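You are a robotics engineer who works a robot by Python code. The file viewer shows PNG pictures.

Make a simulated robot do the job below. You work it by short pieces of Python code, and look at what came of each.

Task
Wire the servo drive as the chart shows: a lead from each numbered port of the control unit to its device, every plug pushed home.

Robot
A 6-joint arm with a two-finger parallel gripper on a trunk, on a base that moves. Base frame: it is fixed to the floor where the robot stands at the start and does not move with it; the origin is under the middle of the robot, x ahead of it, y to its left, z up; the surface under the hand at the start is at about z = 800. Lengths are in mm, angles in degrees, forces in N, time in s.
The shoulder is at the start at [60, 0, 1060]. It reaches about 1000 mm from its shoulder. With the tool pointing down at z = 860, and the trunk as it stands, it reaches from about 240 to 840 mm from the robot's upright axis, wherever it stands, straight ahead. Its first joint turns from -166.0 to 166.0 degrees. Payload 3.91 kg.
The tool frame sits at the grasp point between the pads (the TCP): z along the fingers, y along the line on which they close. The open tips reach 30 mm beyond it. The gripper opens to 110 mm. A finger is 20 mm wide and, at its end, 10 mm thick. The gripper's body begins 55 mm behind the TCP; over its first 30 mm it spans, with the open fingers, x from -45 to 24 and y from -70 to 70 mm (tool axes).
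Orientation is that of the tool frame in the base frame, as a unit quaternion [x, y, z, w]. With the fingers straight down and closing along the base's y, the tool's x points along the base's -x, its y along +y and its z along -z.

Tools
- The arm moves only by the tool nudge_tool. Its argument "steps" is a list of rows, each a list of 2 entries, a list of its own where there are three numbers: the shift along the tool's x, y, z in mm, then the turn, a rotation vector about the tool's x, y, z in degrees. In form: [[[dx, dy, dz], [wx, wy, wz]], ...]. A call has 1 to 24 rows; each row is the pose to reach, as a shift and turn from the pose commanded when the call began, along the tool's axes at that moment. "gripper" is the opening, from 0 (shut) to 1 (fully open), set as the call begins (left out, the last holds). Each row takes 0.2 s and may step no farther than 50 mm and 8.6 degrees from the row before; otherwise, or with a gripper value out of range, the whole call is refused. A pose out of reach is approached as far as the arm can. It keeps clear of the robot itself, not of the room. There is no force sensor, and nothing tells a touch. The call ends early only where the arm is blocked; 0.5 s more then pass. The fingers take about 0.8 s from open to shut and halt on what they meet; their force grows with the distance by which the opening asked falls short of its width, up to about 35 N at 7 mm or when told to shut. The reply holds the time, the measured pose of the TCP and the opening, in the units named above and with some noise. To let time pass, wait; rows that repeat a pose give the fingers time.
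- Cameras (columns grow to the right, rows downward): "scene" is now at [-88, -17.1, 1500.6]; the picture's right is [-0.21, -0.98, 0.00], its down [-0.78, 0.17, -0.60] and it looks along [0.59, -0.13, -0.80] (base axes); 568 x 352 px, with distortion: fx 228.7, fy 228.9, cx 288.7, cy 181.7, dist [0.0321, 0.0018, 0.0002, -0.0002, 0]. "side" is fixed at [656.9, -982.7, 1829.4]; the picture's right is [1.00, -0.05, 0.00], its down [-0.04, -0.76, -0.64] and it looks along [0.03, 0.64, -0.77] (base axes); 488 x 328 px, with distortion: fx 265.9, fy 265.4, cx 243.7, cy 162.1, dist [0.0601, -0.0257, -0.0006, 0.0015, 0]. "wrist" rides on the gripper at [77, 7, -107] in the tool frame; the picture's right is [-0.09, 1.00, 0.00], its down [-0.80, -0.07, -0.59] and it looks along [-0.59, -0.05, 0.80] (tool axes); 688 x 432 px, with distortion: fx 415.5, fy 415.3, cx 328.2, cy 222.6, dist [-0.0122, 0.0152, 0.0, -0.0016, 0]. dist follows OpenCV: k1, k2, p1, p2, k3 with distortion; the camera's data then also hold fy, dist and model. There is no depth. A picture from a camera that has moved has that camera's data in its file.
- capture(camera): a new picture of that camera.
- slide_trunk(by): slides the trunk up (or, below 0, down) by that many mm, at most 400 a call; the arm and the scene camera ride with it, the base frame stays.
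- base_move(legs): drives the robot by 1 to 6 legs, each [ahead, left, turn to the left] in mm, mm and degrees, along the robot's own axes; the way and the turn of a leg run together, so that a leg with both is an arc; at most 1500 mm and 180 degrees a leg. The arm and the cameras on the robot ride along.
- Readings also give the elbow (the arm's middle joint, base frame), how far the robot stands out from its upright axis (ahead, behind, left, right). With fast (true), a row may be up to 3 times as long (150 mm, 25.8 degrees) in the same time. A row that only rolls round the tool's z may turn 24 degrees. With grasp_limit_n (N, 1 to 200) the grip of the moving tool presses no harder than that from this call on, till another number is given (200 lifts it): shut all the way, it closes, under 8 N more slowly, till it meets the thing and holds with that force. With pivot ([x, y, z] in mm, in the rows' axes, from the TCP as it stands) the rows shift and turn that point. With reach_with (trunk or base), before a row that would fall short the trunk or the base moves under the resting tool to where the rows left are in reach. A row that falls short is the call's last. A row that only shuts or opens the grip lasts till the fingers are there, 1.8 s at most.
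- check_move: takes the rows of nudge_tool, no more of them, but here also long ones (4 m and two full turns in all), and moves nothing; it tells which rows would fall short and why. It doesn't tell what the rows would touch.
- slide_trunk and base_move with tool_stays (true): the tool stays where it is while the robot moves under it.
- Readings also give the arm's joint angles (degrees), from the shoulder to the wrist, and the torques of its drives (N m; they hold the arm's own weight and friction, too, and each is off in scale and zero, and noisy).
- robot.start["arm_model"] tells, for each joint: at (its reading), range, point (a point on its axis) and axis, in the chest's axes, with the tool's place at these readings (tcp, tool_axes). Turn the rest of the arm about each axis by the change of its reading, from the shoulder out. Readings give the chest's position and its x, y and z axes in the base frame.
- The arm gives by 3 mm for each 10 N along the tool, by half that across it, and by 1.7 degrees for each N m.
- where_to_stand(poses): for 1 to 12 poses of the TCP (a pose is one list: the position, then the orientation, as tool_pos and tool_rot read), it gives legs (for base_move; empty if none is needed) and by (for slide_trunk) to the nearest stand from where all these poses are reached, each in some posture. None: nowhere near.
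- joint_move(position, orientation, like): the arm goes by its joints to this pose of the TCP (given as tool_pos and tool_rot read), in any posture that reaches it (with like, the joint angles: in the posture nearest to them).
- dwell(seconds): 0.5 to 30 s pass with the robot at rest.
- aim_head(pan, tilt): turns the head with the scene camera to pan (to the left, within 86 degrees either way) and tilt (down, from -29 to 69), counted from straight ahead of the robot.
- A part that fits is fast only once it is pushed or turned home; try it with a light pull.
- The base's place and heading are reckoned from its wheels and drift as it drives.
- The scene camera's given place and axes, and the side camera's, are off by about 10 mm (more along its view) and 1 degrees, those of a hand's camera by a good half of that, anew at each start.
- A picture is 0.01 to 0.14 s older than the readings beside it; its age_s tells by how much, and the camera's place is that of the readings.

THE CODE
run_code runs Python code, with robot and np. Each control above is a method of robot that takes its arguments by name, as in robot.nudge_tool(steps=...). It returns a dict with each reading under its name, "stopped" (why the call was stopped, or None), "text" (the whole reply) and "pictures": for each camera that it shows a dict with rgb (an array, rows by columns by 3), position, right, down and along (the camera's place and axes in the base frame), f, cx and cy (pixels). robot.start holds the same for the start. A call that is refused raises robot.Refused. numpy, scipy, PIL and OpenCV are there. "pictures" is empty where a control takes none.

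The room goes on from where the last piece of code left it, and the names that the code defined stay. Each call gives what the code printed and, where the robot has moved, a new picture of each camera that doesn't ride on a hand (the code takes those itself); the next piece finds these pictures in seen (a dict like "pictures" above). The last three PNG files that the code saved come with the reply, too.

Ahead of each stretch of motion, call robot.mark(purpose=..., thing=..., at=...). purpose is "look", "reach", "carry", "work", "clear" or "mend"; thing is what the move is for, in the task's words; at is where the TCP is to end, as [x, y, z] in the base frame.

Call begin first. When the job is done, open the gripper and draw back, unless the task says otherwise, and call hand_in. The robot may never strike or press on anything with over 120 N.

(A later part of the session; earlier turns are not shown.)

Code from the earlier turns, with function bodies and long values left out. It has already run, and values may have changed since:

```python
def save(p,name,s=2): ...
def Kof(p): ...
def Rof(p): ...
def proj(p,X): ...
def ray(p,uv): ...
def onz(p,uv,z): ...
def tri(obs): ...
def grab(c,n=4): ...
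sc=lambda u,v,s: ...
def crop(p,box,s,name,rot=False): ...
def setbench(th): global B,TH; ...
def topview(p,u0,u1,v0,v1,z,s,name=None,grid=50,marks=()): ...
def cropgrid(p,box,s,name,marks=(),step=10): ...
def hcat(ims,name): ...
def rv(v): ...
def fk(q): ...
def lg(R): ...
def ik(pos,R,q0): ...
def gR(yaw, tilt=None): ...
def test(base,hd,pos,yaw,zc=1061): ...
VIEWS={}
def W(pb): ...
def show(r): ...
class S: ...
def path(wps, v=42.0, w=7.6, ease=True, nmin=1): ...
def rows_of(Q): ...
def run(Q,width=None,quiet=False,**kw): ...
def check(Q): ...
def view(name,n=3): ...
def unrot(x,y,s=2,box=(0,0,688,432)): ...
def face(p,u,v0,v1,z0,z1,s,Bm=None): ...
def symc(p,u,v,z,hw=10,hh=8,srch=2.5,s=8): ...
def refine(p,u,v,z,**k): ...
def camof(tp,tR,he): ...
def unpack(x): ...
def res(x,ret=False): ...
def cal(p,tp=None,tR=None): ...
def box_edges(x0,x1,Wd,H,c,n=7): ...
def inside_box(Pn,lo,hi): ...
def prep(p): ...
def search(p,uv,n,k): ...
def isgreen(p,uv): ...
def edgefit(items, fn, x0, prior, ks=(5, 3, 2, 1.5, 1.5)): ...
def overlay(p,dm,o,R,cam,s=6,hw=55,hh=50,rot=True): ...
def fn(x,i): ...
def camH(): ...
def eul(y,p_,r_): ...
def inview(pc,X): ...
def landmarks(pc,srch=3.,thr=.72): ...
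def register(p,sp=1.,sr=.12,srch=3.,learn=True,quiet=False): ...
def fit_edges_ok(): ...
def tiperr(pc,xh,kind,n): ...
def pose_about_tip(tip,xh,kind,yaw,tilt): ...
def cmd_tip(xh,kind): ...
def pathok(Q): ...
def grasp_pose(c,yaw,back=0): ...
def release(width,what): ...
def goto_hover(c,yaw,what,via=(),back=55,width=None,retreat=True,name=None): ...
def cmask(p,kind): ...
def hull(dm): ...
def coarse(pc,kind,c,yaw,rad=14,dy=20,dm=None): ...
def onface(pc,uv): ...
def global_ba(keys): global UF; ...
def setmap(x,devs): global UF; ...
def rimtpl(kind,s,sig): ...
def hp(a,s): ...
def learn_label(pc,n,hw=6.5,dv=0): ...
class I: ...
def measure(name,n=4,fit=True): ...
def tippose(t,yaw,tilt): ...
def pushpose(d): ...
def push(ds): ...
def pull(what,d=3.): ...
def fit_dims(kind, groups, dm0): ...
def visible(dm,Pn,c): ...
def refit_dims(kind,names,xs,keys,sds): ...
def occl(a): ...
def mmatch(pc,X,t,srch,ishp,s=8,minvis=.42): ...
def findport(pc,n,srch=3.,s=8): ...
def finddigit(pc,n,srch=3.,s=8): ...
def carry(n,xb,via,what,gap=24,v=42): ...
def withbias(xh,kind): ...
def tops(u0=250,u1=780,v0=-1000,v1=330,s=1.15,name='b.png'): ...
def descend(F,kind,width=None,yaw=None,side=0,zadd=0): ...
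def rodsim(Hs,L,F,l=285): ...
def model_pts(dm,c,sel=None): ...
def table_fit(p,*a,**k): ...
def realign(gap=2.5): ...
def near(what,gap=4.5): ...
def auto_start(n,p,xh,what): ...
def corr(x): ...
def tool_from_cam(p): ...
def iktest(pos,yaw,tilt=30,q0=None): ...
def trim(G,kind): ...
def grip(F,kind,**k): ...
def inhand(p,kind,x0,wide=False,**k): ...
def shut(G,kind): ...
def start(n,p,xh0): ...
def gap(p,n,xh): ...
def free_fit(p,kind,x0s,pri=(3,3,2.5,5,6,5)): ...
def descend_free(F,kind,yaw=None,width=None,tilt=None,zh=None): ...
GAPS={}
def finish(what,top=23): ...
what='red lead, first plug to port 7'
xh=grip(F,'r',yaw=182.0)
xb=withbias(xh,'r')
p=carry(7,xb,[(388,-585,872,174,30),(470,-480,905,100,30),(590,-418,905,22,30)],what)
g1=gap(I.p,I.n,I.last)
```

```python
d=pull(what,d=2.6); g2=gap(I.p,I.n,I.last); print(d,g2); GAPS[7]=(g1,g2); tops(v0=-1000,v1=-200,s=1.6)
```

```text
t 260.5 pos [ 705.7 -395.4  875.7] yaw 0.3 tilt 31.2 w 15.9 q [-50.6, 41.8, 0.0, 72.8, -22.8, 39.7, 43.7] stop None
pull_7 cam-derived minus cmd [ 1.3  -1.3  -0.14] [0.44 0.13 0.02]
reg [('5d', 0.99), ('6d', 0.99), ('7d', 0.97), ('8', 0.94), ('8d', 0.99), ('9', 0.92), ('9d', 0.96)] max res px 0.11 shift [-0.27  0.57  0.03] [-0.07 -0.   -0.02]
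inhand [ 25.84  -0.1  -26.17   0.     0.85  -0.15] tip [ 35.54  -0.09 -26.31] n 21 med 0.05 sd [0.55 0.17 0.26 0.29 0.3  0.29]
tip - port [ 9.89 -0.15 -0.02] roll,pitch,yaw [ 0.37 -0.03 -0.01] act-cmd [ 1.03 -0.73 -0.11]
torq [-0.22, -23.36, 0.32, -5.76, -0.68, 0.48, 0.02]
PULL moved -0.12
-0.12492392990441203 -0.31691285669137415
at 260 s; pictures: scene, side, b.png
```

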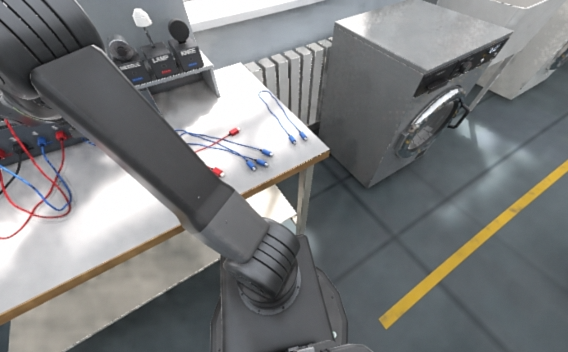

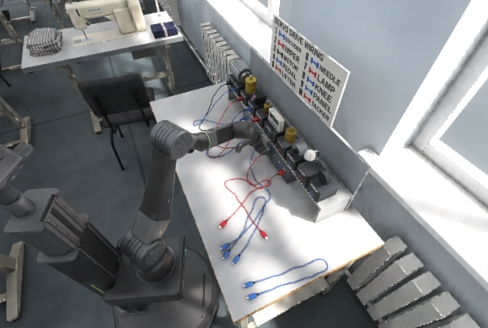

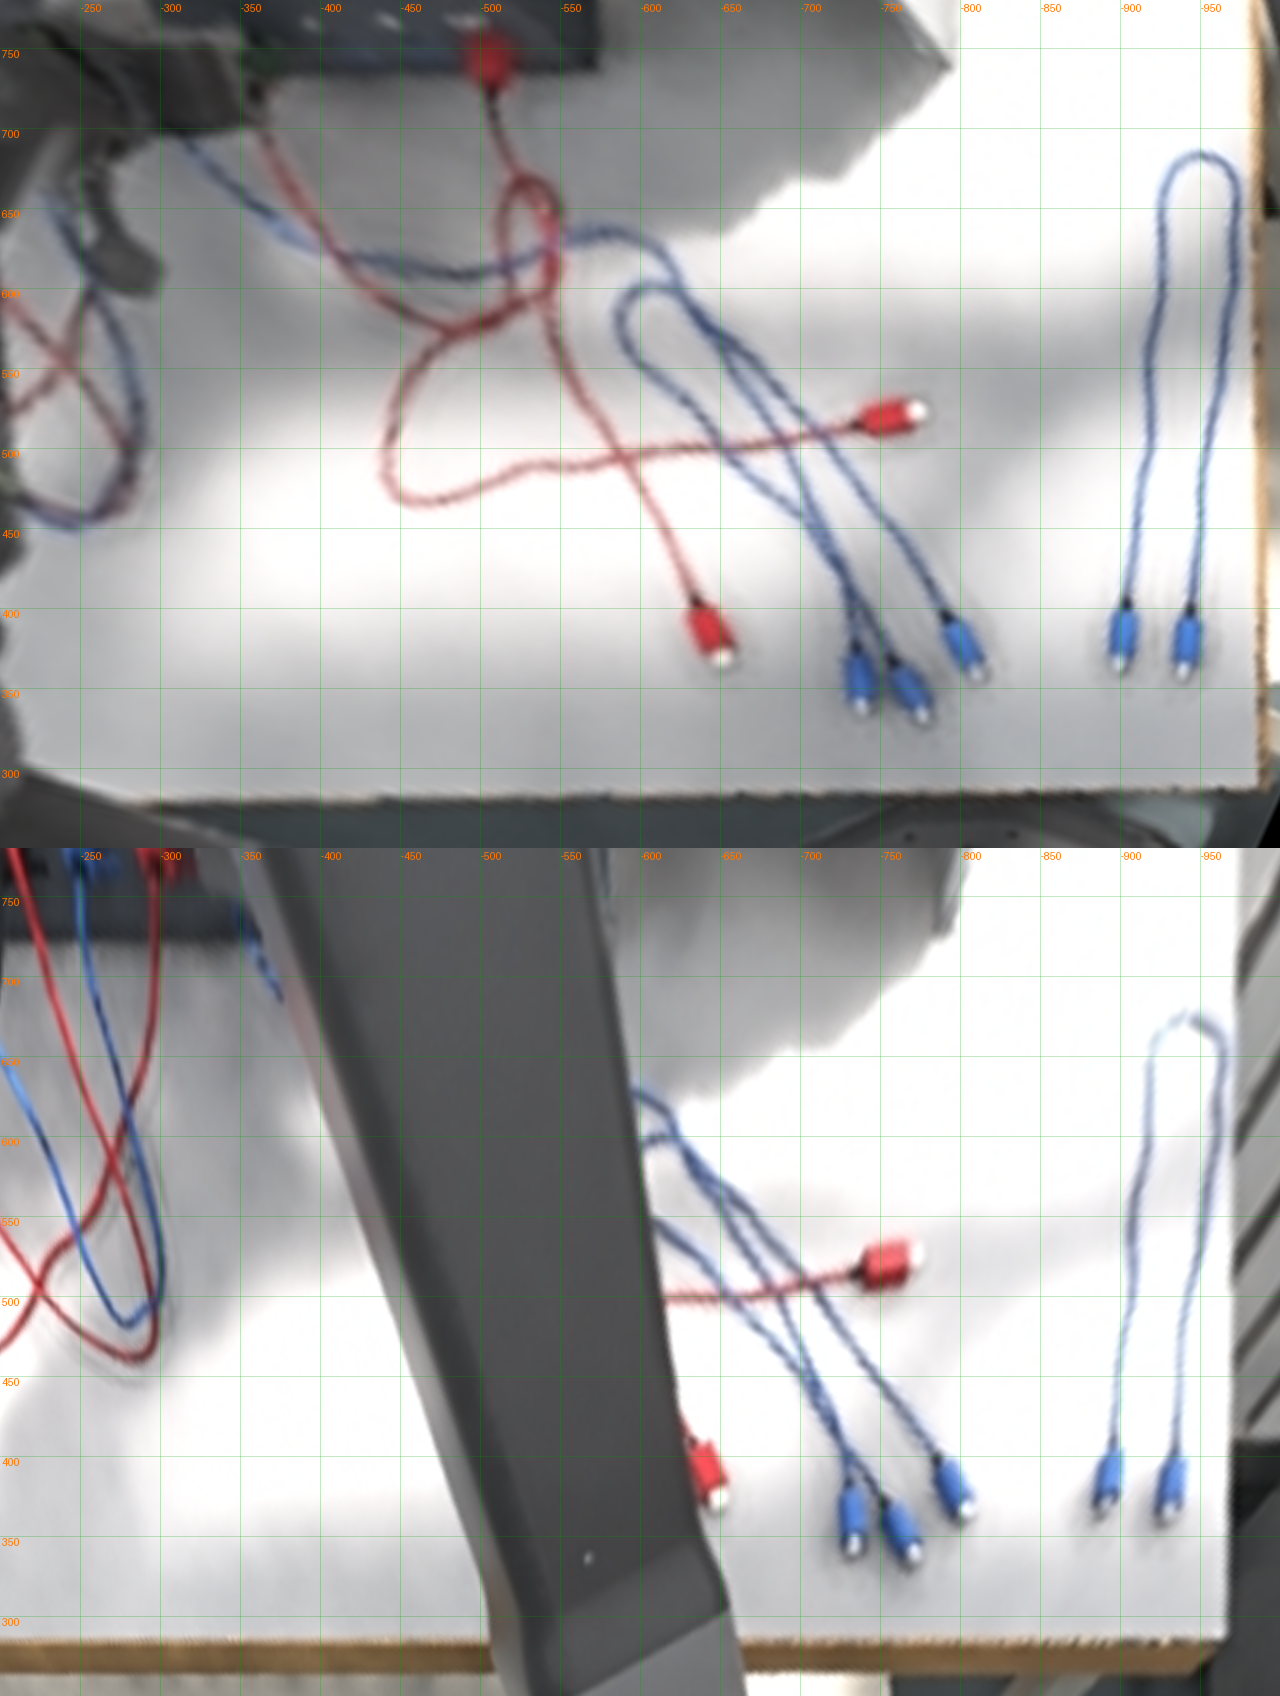

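```python
def finish(what,top=23,d=2.8):
    if I.e[0]<3: raise RuntimeError('not entered')
    g0=gap(I.p,I.n,I.last); push([16,20,top]); im1=I.im; g1=gap(I.p,I.n,I.last); print('GAP before %.2f after %.2f'%(g0,g1))
    if g1>{'r':.0,'b':-.3}[I.kind]: I.im.save('a.png'); raise RuntimeError('not surely home')
    dd=pull(what,d=d); hcat([im1,I.im],'a.png'); g2=gap(I.p,I.n,I.last); GAPS[I.n]=(g1,g2); print('GAP pulled %.2f'%g2)
    if dd<-.6: raise RuntimeError('came out')
release(23,what)
what='blue lead, first plug to port 8'
p=goto_hover((350,-768),-150,what,via=[(595,-490,955,-40,30),(460,-680,935,-120,30)],width=21,name='hovB4l')
F=table_fit(p,'b',(350,-768),-148); F2=table_fit(p,'b',(357,-735),-175); hcat([F['im'],F2['im']],'a.png'); crop(p,(0,0,688,432),2,'b.png',True)
```

```text
rows 23 end q [-21.  23. 101. -15.  83. 155.] margin [110.  78.  51. 132.  28.  17.] minJ5 42 OK
t 266.7 pos [ 386.1 -741.8  880.8] yaw -149.5 tilt 30.0 w 20.8 q [-20.6, 22.5, 0.0, 101.3, -14.8, 82.7, 154.2] stop None
hovB4l cam-derived minus cmd [-0.05 -1.42  0.72] [0.34 0.07 0.34]
plug centre [ 345.95 -766.9   807.66 -151.33    0.16    0.  ] n 49 med 0.17 sd [0.58 0.28 0.45 0.25 0.33 0.01]
plug centre [ 353.27 -735.72  807.16 -174.58    0.53   -0.  ] n 51 med 0.19 sd [0.52 0.15 0.43 0.23 0.32 0.01]
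at 267 s; pictures: scene, side, a.png, b.png
```

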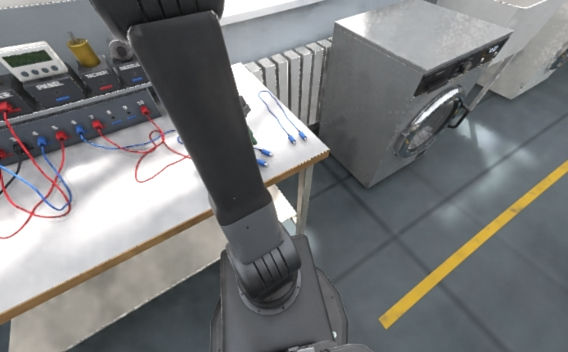

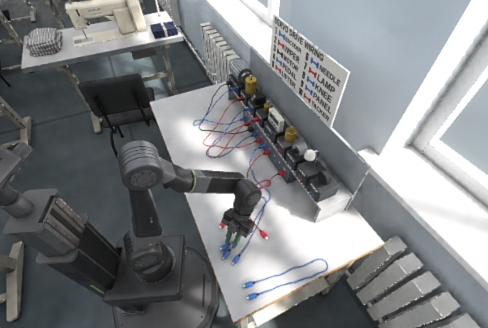

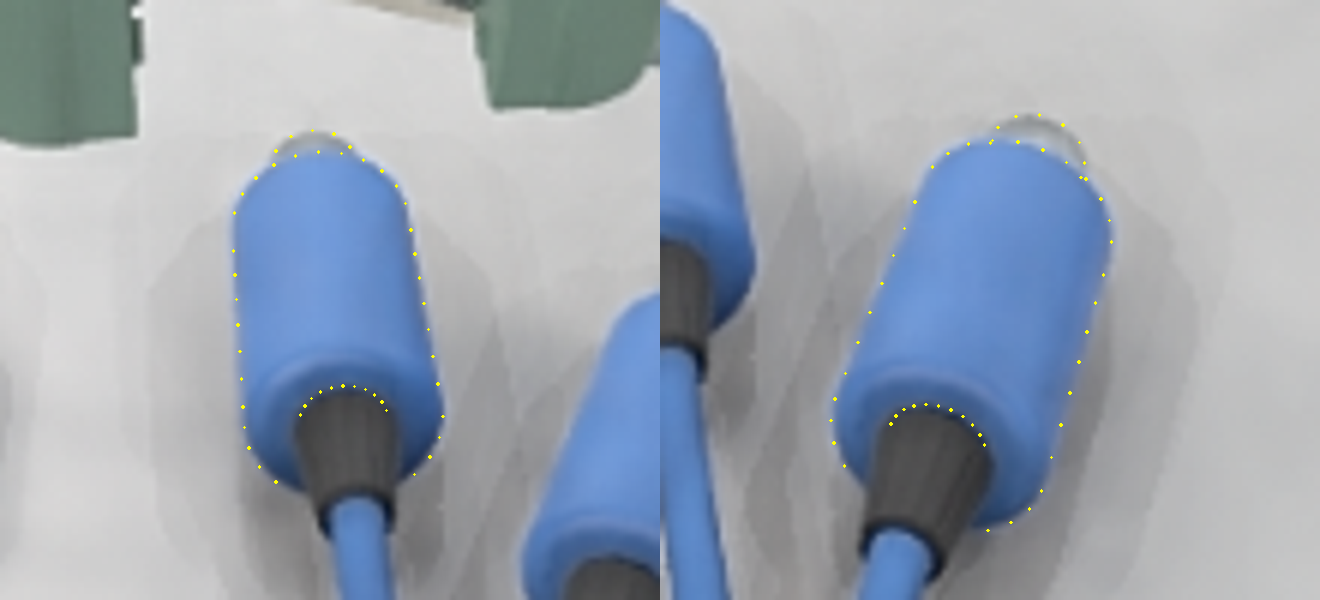

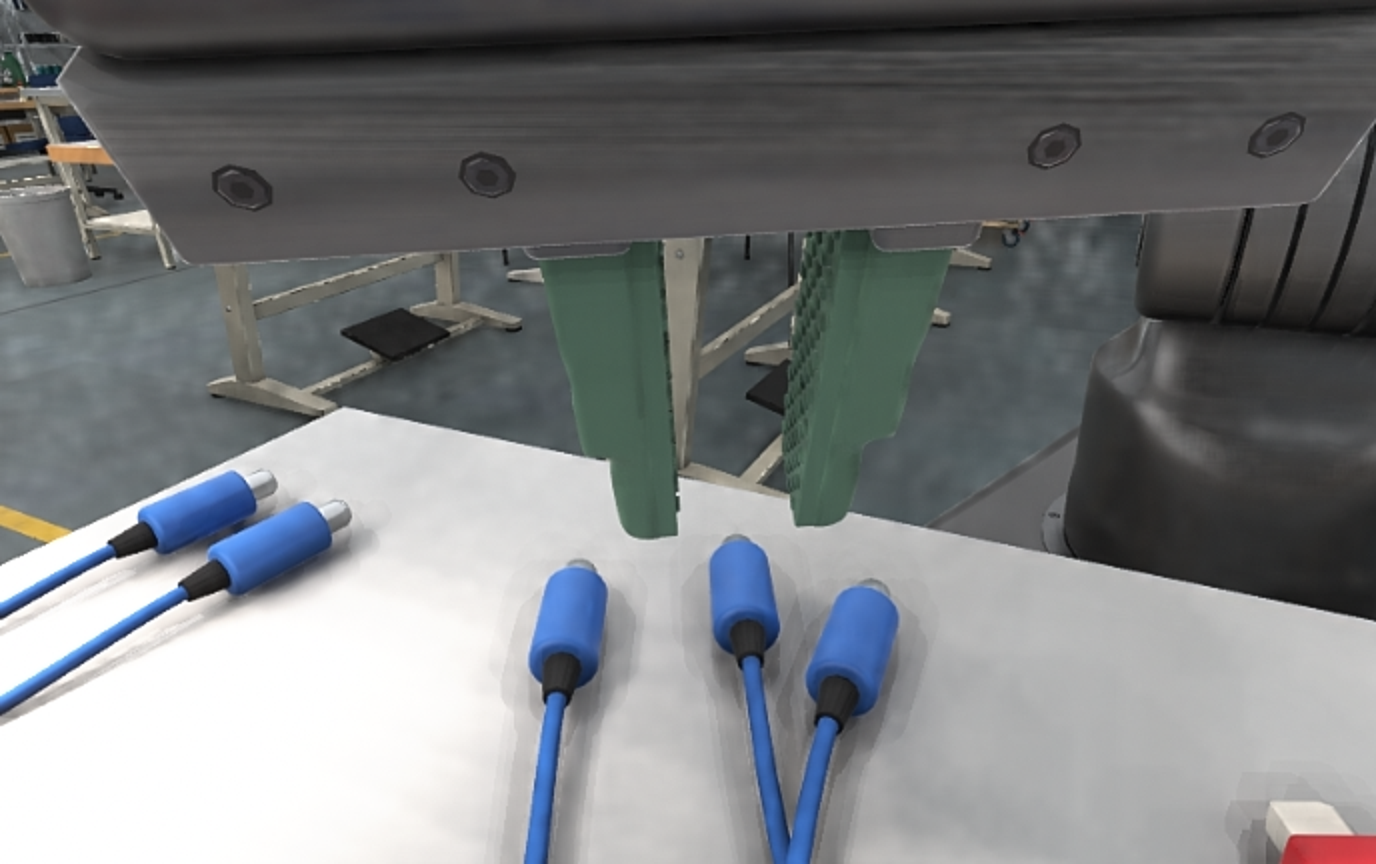

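```python
xh=grip(F,'b',side=1.2); print(xh); crop(VIEWS[list(VIEWS)[-1]],(0,0,688,432),2,'b.png',True)
```

```text
rows 4 end q [-18.  25. 109. -16.  73. 157.] margin [144.  93.  43. 148.  34.  15.] minJ5 73 OK
t 268.0 pos [ 357.4 -754.1  830.9] yaw -151.0 tilt 30.1 w 20.9 q [-18.2, 25.2, 0.0, 108.5, -15.9, 73.2, 156.1] stop None
op125 cam-derived minus cmd [-1.74 -0.62 -0.4 ] [0.24 0.27 0.25]
plug centre [ 346.57 -765.88  807.89 -151.17    0.25    0.  ] n 47 med 0.18 sd [0.55 0.26 0.3  0.22 0.27 0.01]
in hand (open) [ 25.18  -0.72 -23.74  -0.09   0.37   0.34]
t 268.5 pos [ 358.1 -754.4  831.7] yaw -151.0 tilt 30.1 w 14.2 q [-18.3, 25.1, 0.0, 108.5, -15.9, 73.3, 156.1] stop None
sh126 cam-derived minus cmd [-1.52 -0.45  0.28] [0.25 0.3  0.25]
inhand [ 25.14   0.01 -24.12   0.01   0.26   0.  ] tip [ 34.94   0.01 -24.16] n 22 med 0.22 sd [0.58 0.11 0.26 0.24 0.36 0.3 ]
[ 25.141   0.008 -24.118   0.012   0.265   0.   ]
at 269 s; pictures: scene, side, a.png, b.png
```

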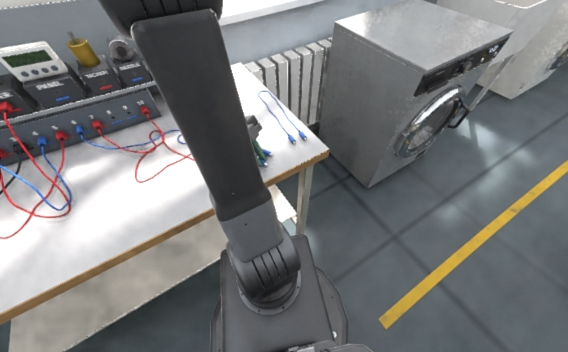

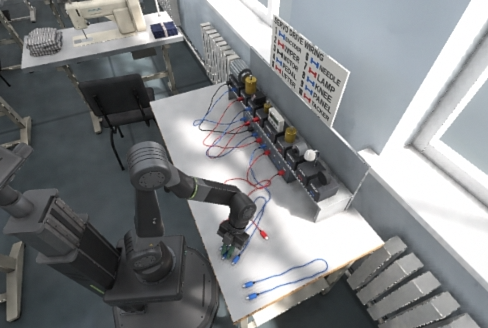

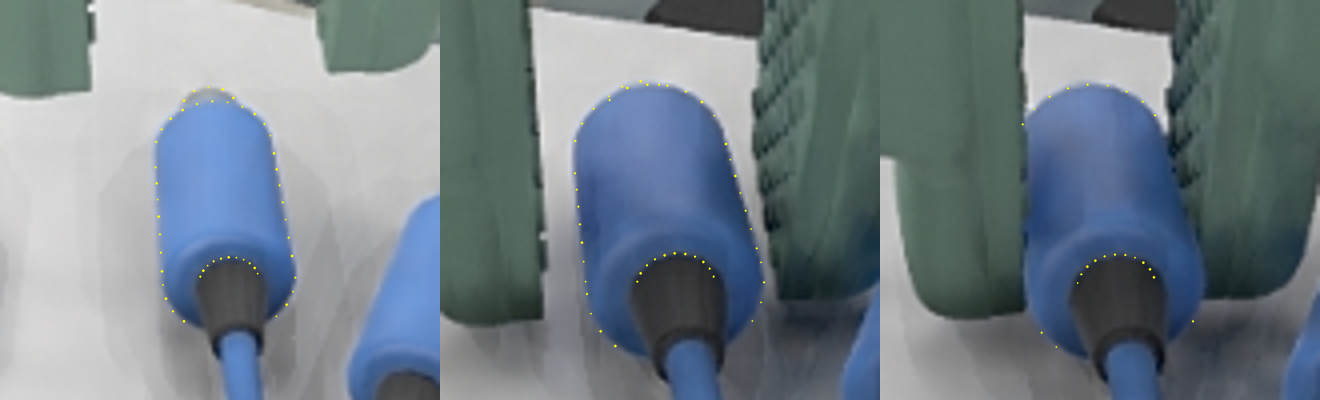

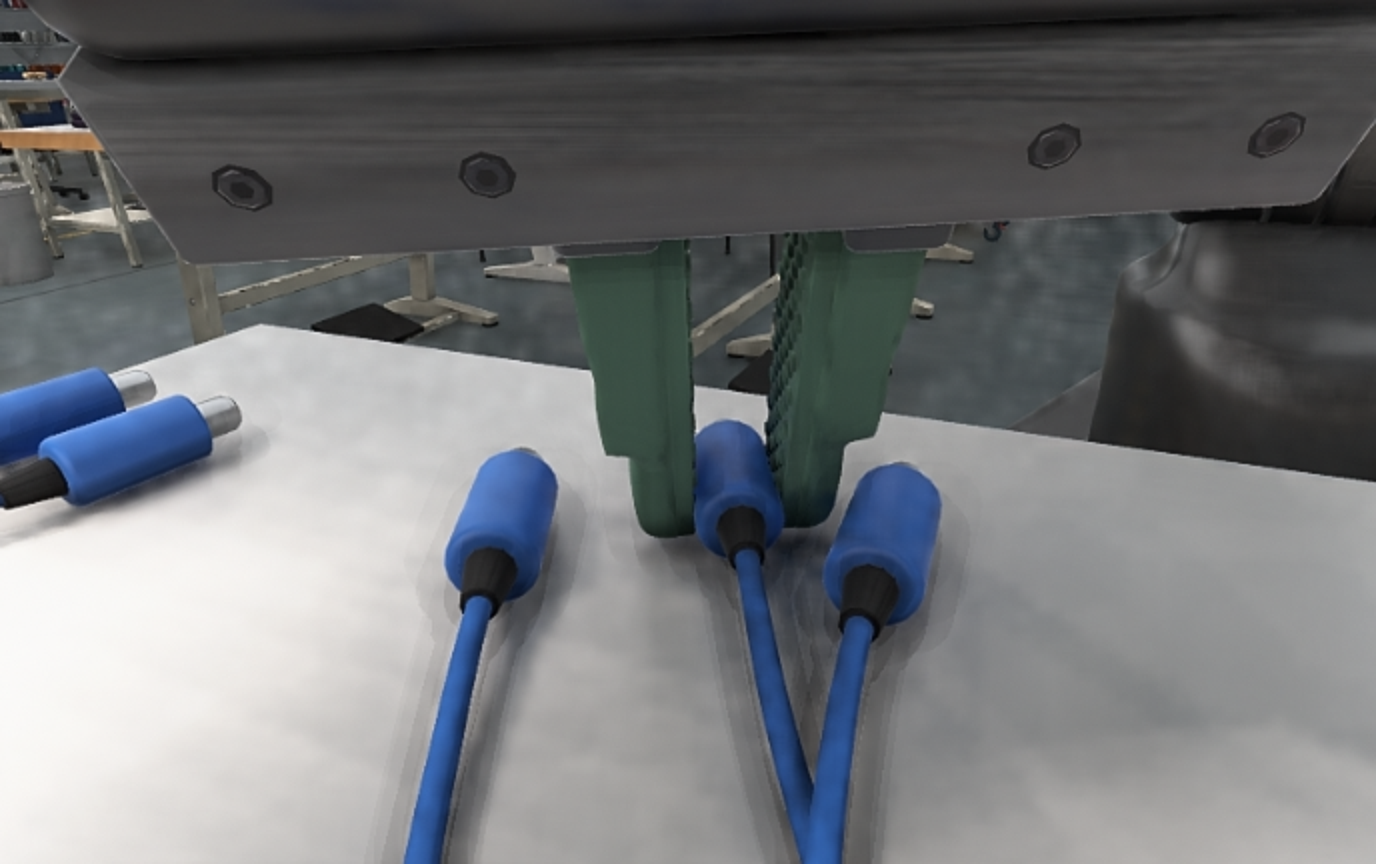

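```python
xb=withbias(xh,'b')
p=carry(8,xb,[(378,-772,872,-142,30),(465,-770,912,-90,30),(560,-660,918,-35,30),(605,-510,902,-7,30)],what)
auto_start(8,p,xh,what)
```

```text
rows 24 end q [-48.  37.  81. -22.  37.  42.] margin [114.  81.  45. 128.  37.  19.] minJ5 36 OK
t 274.4 pos [ 671.  -441.4  874.6] yaw 0.3 tilt 29.5 w 14.2 q [-48.0, 36.6, 0.0, 81.4, -21.5, 36.8, 40.8] stop None
pre_8 cam-derived minus cmd [-3.1  -2.35  0.62] [-0.02  0.38  0.21]
reg [('5d', 0.99), ('6d', 0.99), ('7d', 0.99), ('8', 0.94), ('8d', 0.99), ('9', 0.91), ('10d', 0.98)] max res px 0.16 shift [-0.41  1.35 -0.72] [-0.04  0.01 -0.01]
inhand [ 25.22   0.03 -23.9   -0.04  -0.38   0.  ] tip [ 35.02   0.02 -23.84] n 22 med 0.23 sd [0.56 0.11 0.25 0.23 0.35 0.3 ]
tip - port [-27.59   0.12  -0.  ] roll,pitch,yaw [-0.06  0.    0.2 ] act-cmd [-3.5  -0.99 -0.1 ]
t 276.1 pos [ 693.  -439.9  872.8] yaw 0.3 tilt 29.5 w 14.2 q [-47.0, 39.0, 0.0, 77.2, -20.0, 38.4, 38.4] stop None
near_8 cam-derived minus cmd [-3.16 -0.77 -0.09] [0.07 0.42 0.22]
reg [('5d', 0.99), ('6d', 0.99), ('7d', 0.98), ('8d', 0.98), ('9', 0.91), ('9d', 0.95), ('10d', 0.98)] max res px 0.13 shift [-0.43  0.3  -0.24] [-0.13  0.    0.04]
inhand [ 25.01   0.14 -23.75  -0.05  -0.62   0.  ] tip [ 34.81   0.13 -23.64] n 22 med 0.23 sd [0.55 0.11 0.25 0.24 0.36 0.3 ]
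tip - port [-5.66 -0.13 -0.26] roll,pitch,yaw [-0.06  0.05  0.16] act-cmd [-3.59 -0.47 -0.33]
torq [0.31, -22.14, 0.29, -8.62, -1.03, -0.48, -0.08]
tip - port [-5.87 -0.01 -0.06] roll,pitch,yaw [-0.06 -0.19  0.16] act-cmd [-3.59 -0.47 -0.33]
t 277.7 pos [ 708.1 -442.5  874.1] yaw 0.0 tilt 29.9 w 14.2 q [-46.3, 40.7, 0.0, 74.2, -19.3, 39.1, 37.3] stop None
push_8_11 cam-derived minus cmd [-5.03 -2.15  1.96] [0.17 0.66 0.06]
reg [('6d', 0.99), ('7d', 0.98), ('8d', 0.97), ('9', 0.93), ('9d', 0.95), ('10d', 0.97)] max res px 0.14 shift [-0.25  1.54 -0.83] [-0.05  0.   -0.01]
inhand [ 24.72   0.05 -23.74  -0.08  -0.75   0.  ] tip [ 34.52   0.03 -23.61] n 22 med 0.14 sd [0.55 0.11 0.24 0.23 0.35 0.3 ]
tip - port [ 9.22 -0.01  0.34] roll,pitch,yaw [ 0.12 -0.49 -0.06] act-cmd [-5.28 -0.6   1.13]
torq [1.71, -22.2, 0.22, -10.85, -1.9, -1.82, 0.01]
at 278 s; pictures: scene, side, b.png, a.png
```

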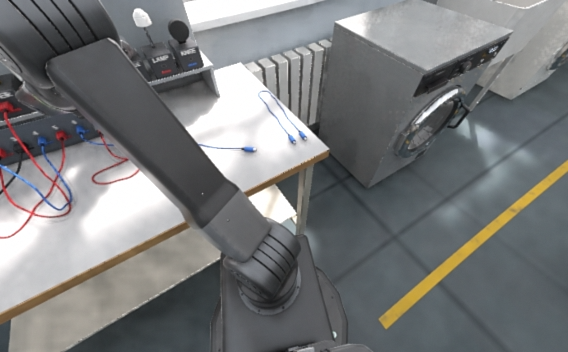

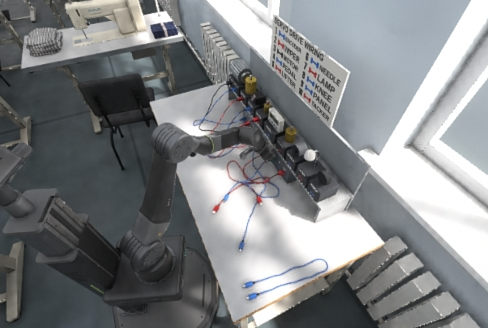

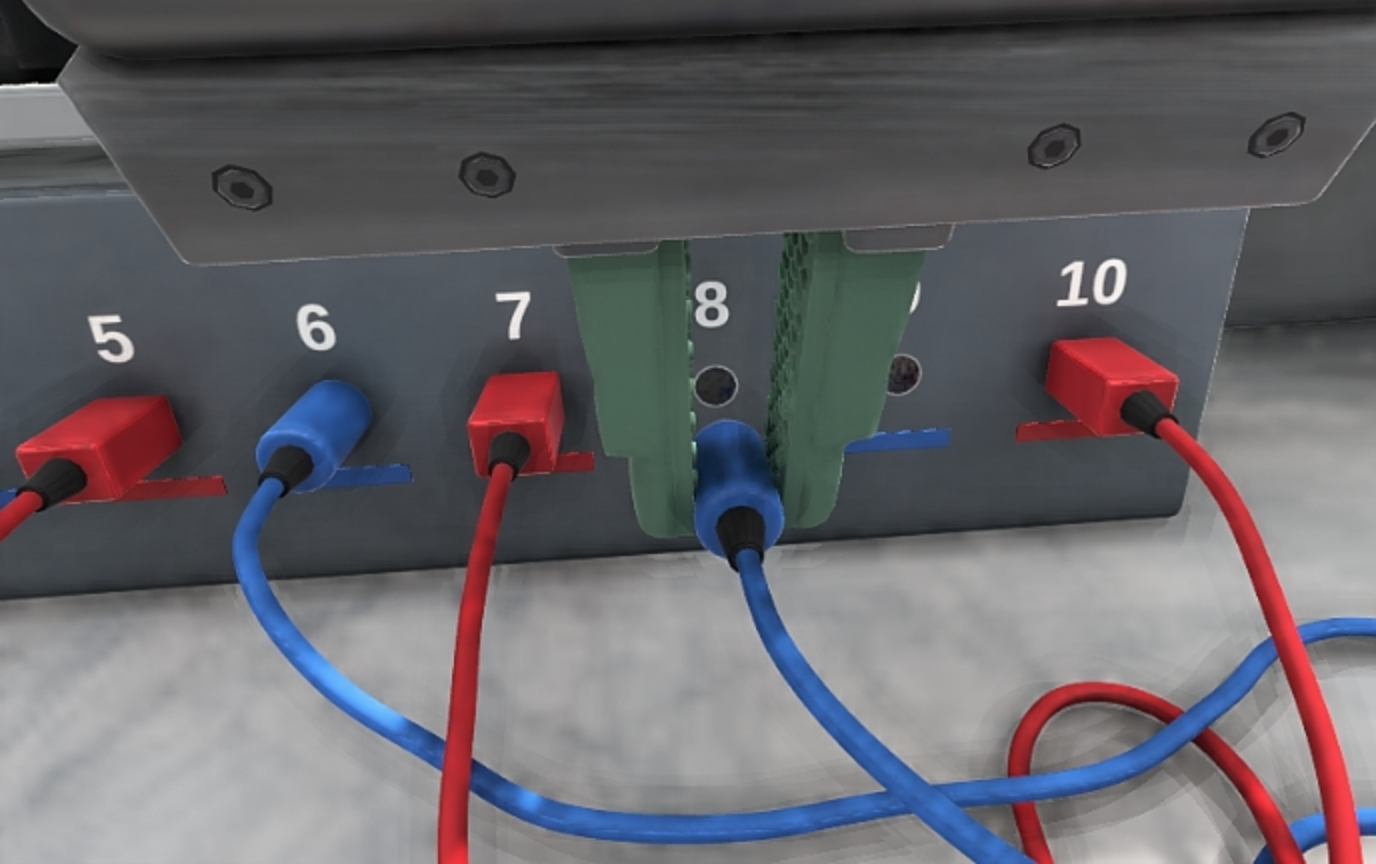

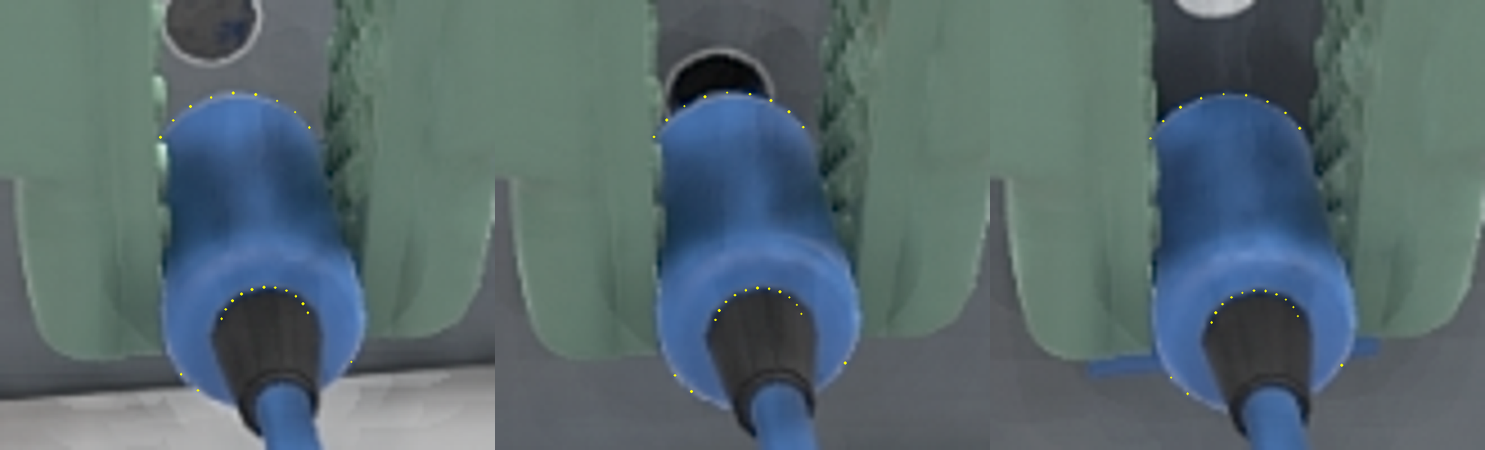

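```python
finish(what,top=20.5); tops(v0=-1000,v1=-200,s=1.6)
```

```text
t 278.4 pos [ 709.5 -440.9  872.9] yaw -0.1 tilt 29.1 w 14.2 q [-46.2, 41.3, 0.0, 72.9, -18.5, 40.5, 36.6] stop None
push_8_20 cam-derived minus cmd [-12.74  -1.62   2.56] [-0.05  1.99 -0.22]
reg [('6d', 0.98), ('7d', 0.98), ('8d', 0.97), ('9', 0.91), ('9d', 0.95), ('10d', 0.97)] max res px 0.13 shift [-0.86  1.09  0.09] [ 0.01 -0.   -0.01]
inhand [ 24.78   0.07 -23.75  -0.04  -0.87   0.  ] tip [ 34.58   0.06 -23.6 ] n 22 med 0.15 sd [0.55 0.11 0.25 0.23 0.35 0.3 ]
tip - port [ 9.84 -0.02  0.22] roll,pitch,yaw [-0.05  0.21 -0.33] act-cmd [-13.6   -0.53   2.65]
torq [3.89, -19.54, 0.23, -16.25, -3.1, -4.88, -0.02]
GAP before -0.11 after -0.81
t 279.3 pos [ 709.3 -441.   872.9] yaw -0.0 tilt 29.6 w 14.2 q [-46.4, 40.6, 0.0, 74.0, -19.0, 39.7, 37.2] stop None
pull_8 cam-derived minus cmd [-0.22 -0.28 -0.18] [ 0.16  0.28 -0.11]
reg [('6d', 0.99), ('7d', 0.98), ('8d', 0.97), ('9', 0.92), ('9d', 0.95), ('10d', 0.97)] max res px 0.12 shift [-0.67 -0.04 -0.1 ] [-0.04  0.   -0.03]
inhand [ 24.72   0.06 -23.76  -0.06  -0.57   0.  ] tip [ 34.52   0.05 -23.66] n 22 med 0.08 sd [0.55 0.11 0.24 0.23 0.35 0.3 ]
tip - port [ 9.81 -0.05  0.35] roll,pitch,yaw [ 0.12 -0.15 -0.24] act-cmd [-0.88 -0.33 -0.28]
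torq [0.59, -23.83, 0.28, -7.3, -1.15, -0.24, -0.02]
PULL moved -0.03
GAP pulled -0.85
at 279 s; pictures: scene, side, a.png, b.png
```

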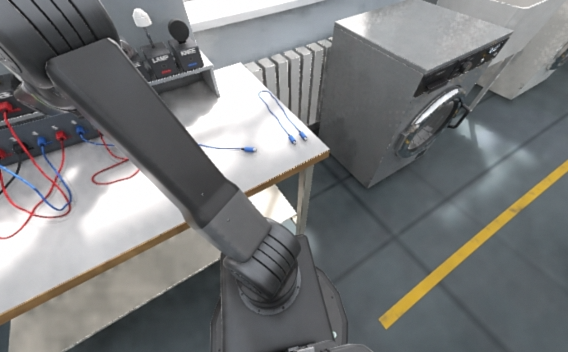

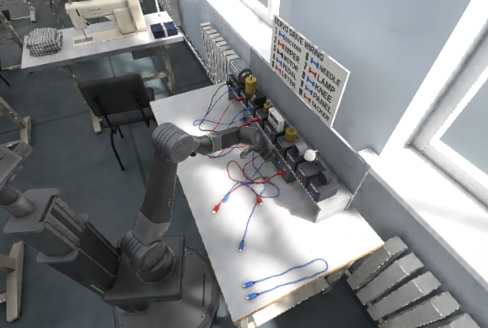

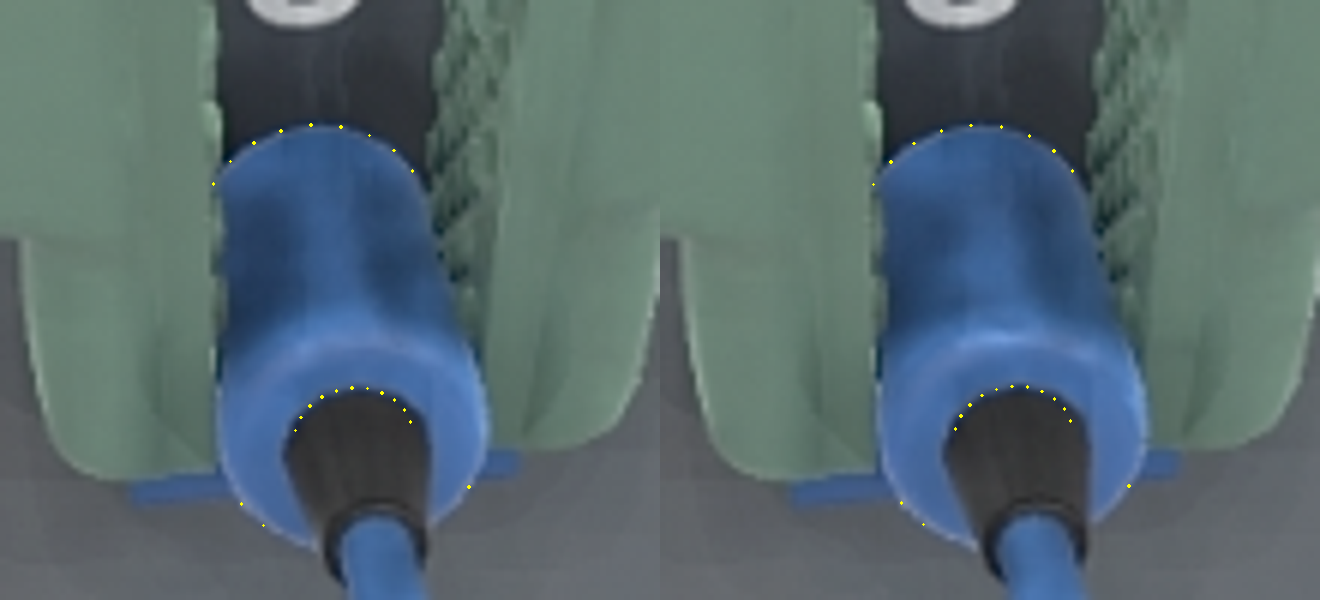

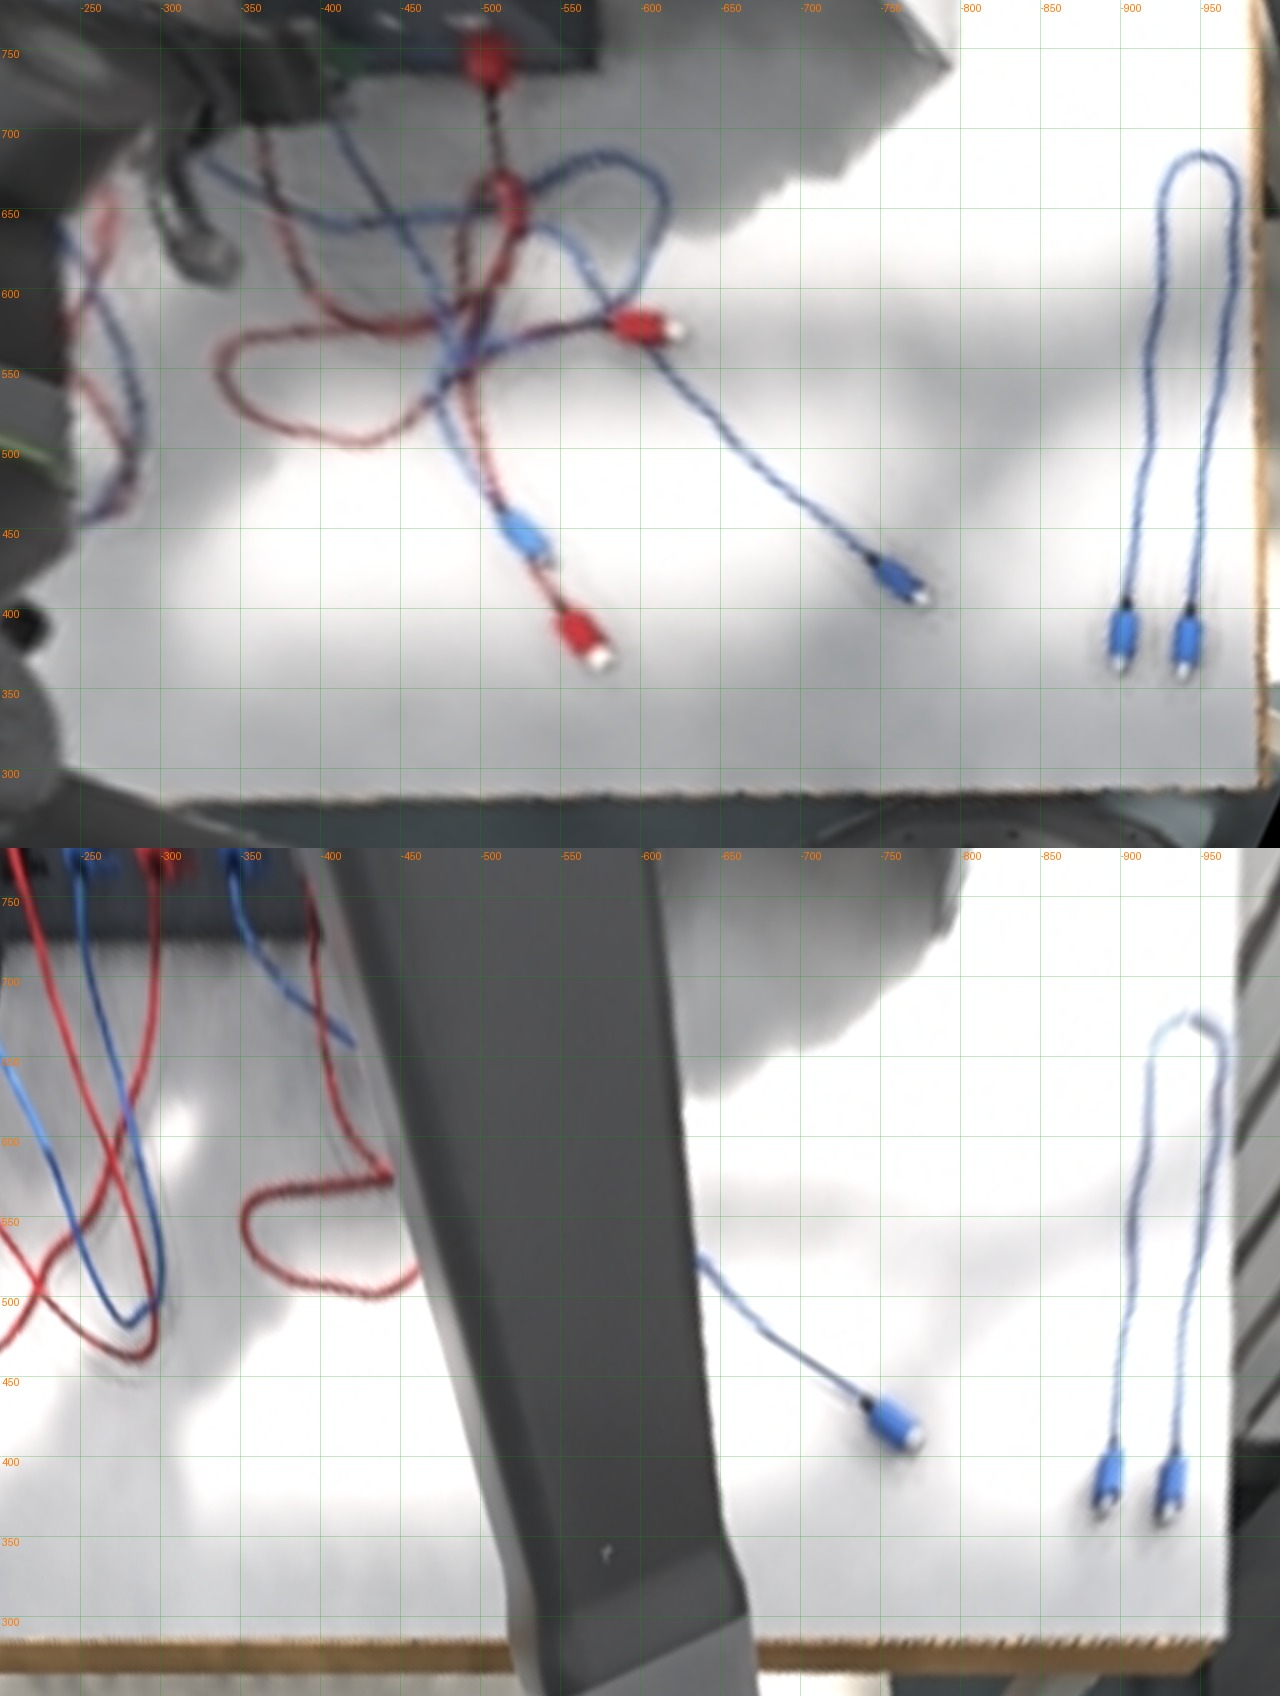

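```python
release(23,what)
what='blue lead, first plug to port 9'
p=goto_hover((380,-938),-183,what,via=[(600,-560,960,-45,30),(480,-830,945,-140,30)],width=24,name='hovB5r')
F=table_fit(p,'b',(380,-938),-183); F['im'].save('a.png'); tops(v0=-850,v1=-250,s=2.1)
```

```text
rows 27 end q [  7.  39.  75. -13.  93. 157.] margin [115.  79.  65. 132.  22.  15.] minJ5 41 OK
t 283.2 pos [ 537.5 -683.   955.8] yaw -91.1 tilt 29.8 w 23.3 q [-33.2, 24.7, 0.0, 86.6, -29.5, 78.1, 111.7] stop None
t 287.0 pos [ 421.9 -934.2  880.2] yaw 177.2 tilt 30.3 w 23.3 q [7.4, 38.7, 0.0, 75.3, -12.5, 93.7, 156.4] stop None
hovB5r cam-derived minus cmd [-0.86 -1.29  0.05] [0.21 0.36 0.04]
plug centre [ 373.9  -937.95  807.74 -186.82    0.11   -0.  ] n 49 med 0.16 sd [0.64 0.09 0.44 0.25 0.33 0.01]
at 287 s; pictures: scene, side, a.png
```

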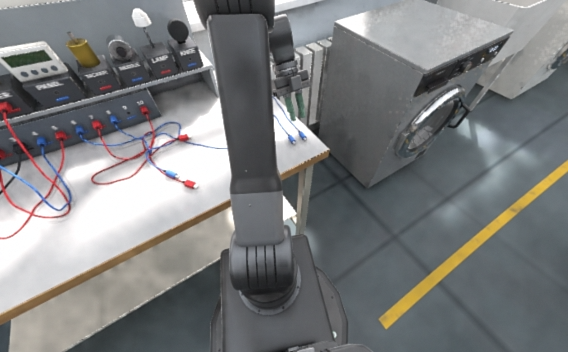

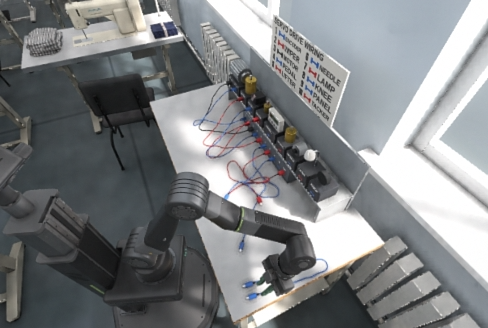

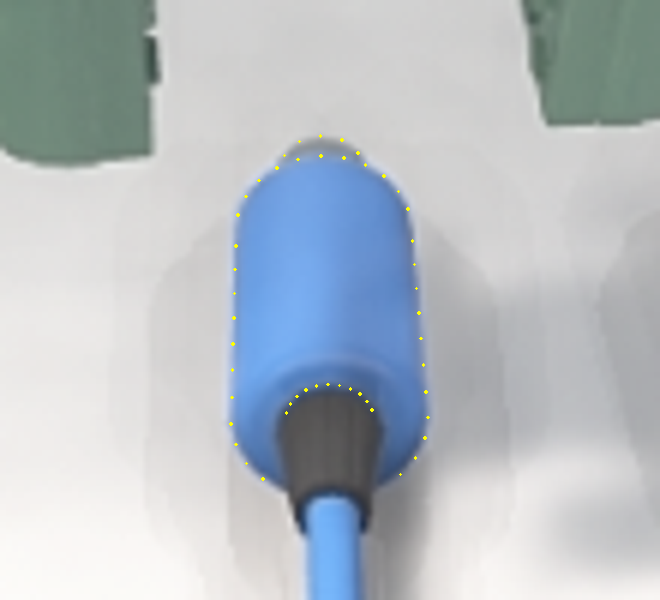

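```python
tops(v0=-850,v1=-250,s=2.0)
from PIL import Image
print(Image.open('b.png').size)
```

```text
(1200, 2120)
at 287 s; pictures: none, as the robot has not moved
```

View b.png

```text
The path b.png is not an absolute path, it should start with `/`. Maybe you meant /b.png?
```

```python
tops(u0=340,u1=760,v0=-820,v1=-280,s=2.2)
```

```text
at 287 s; pictures: b.png
```

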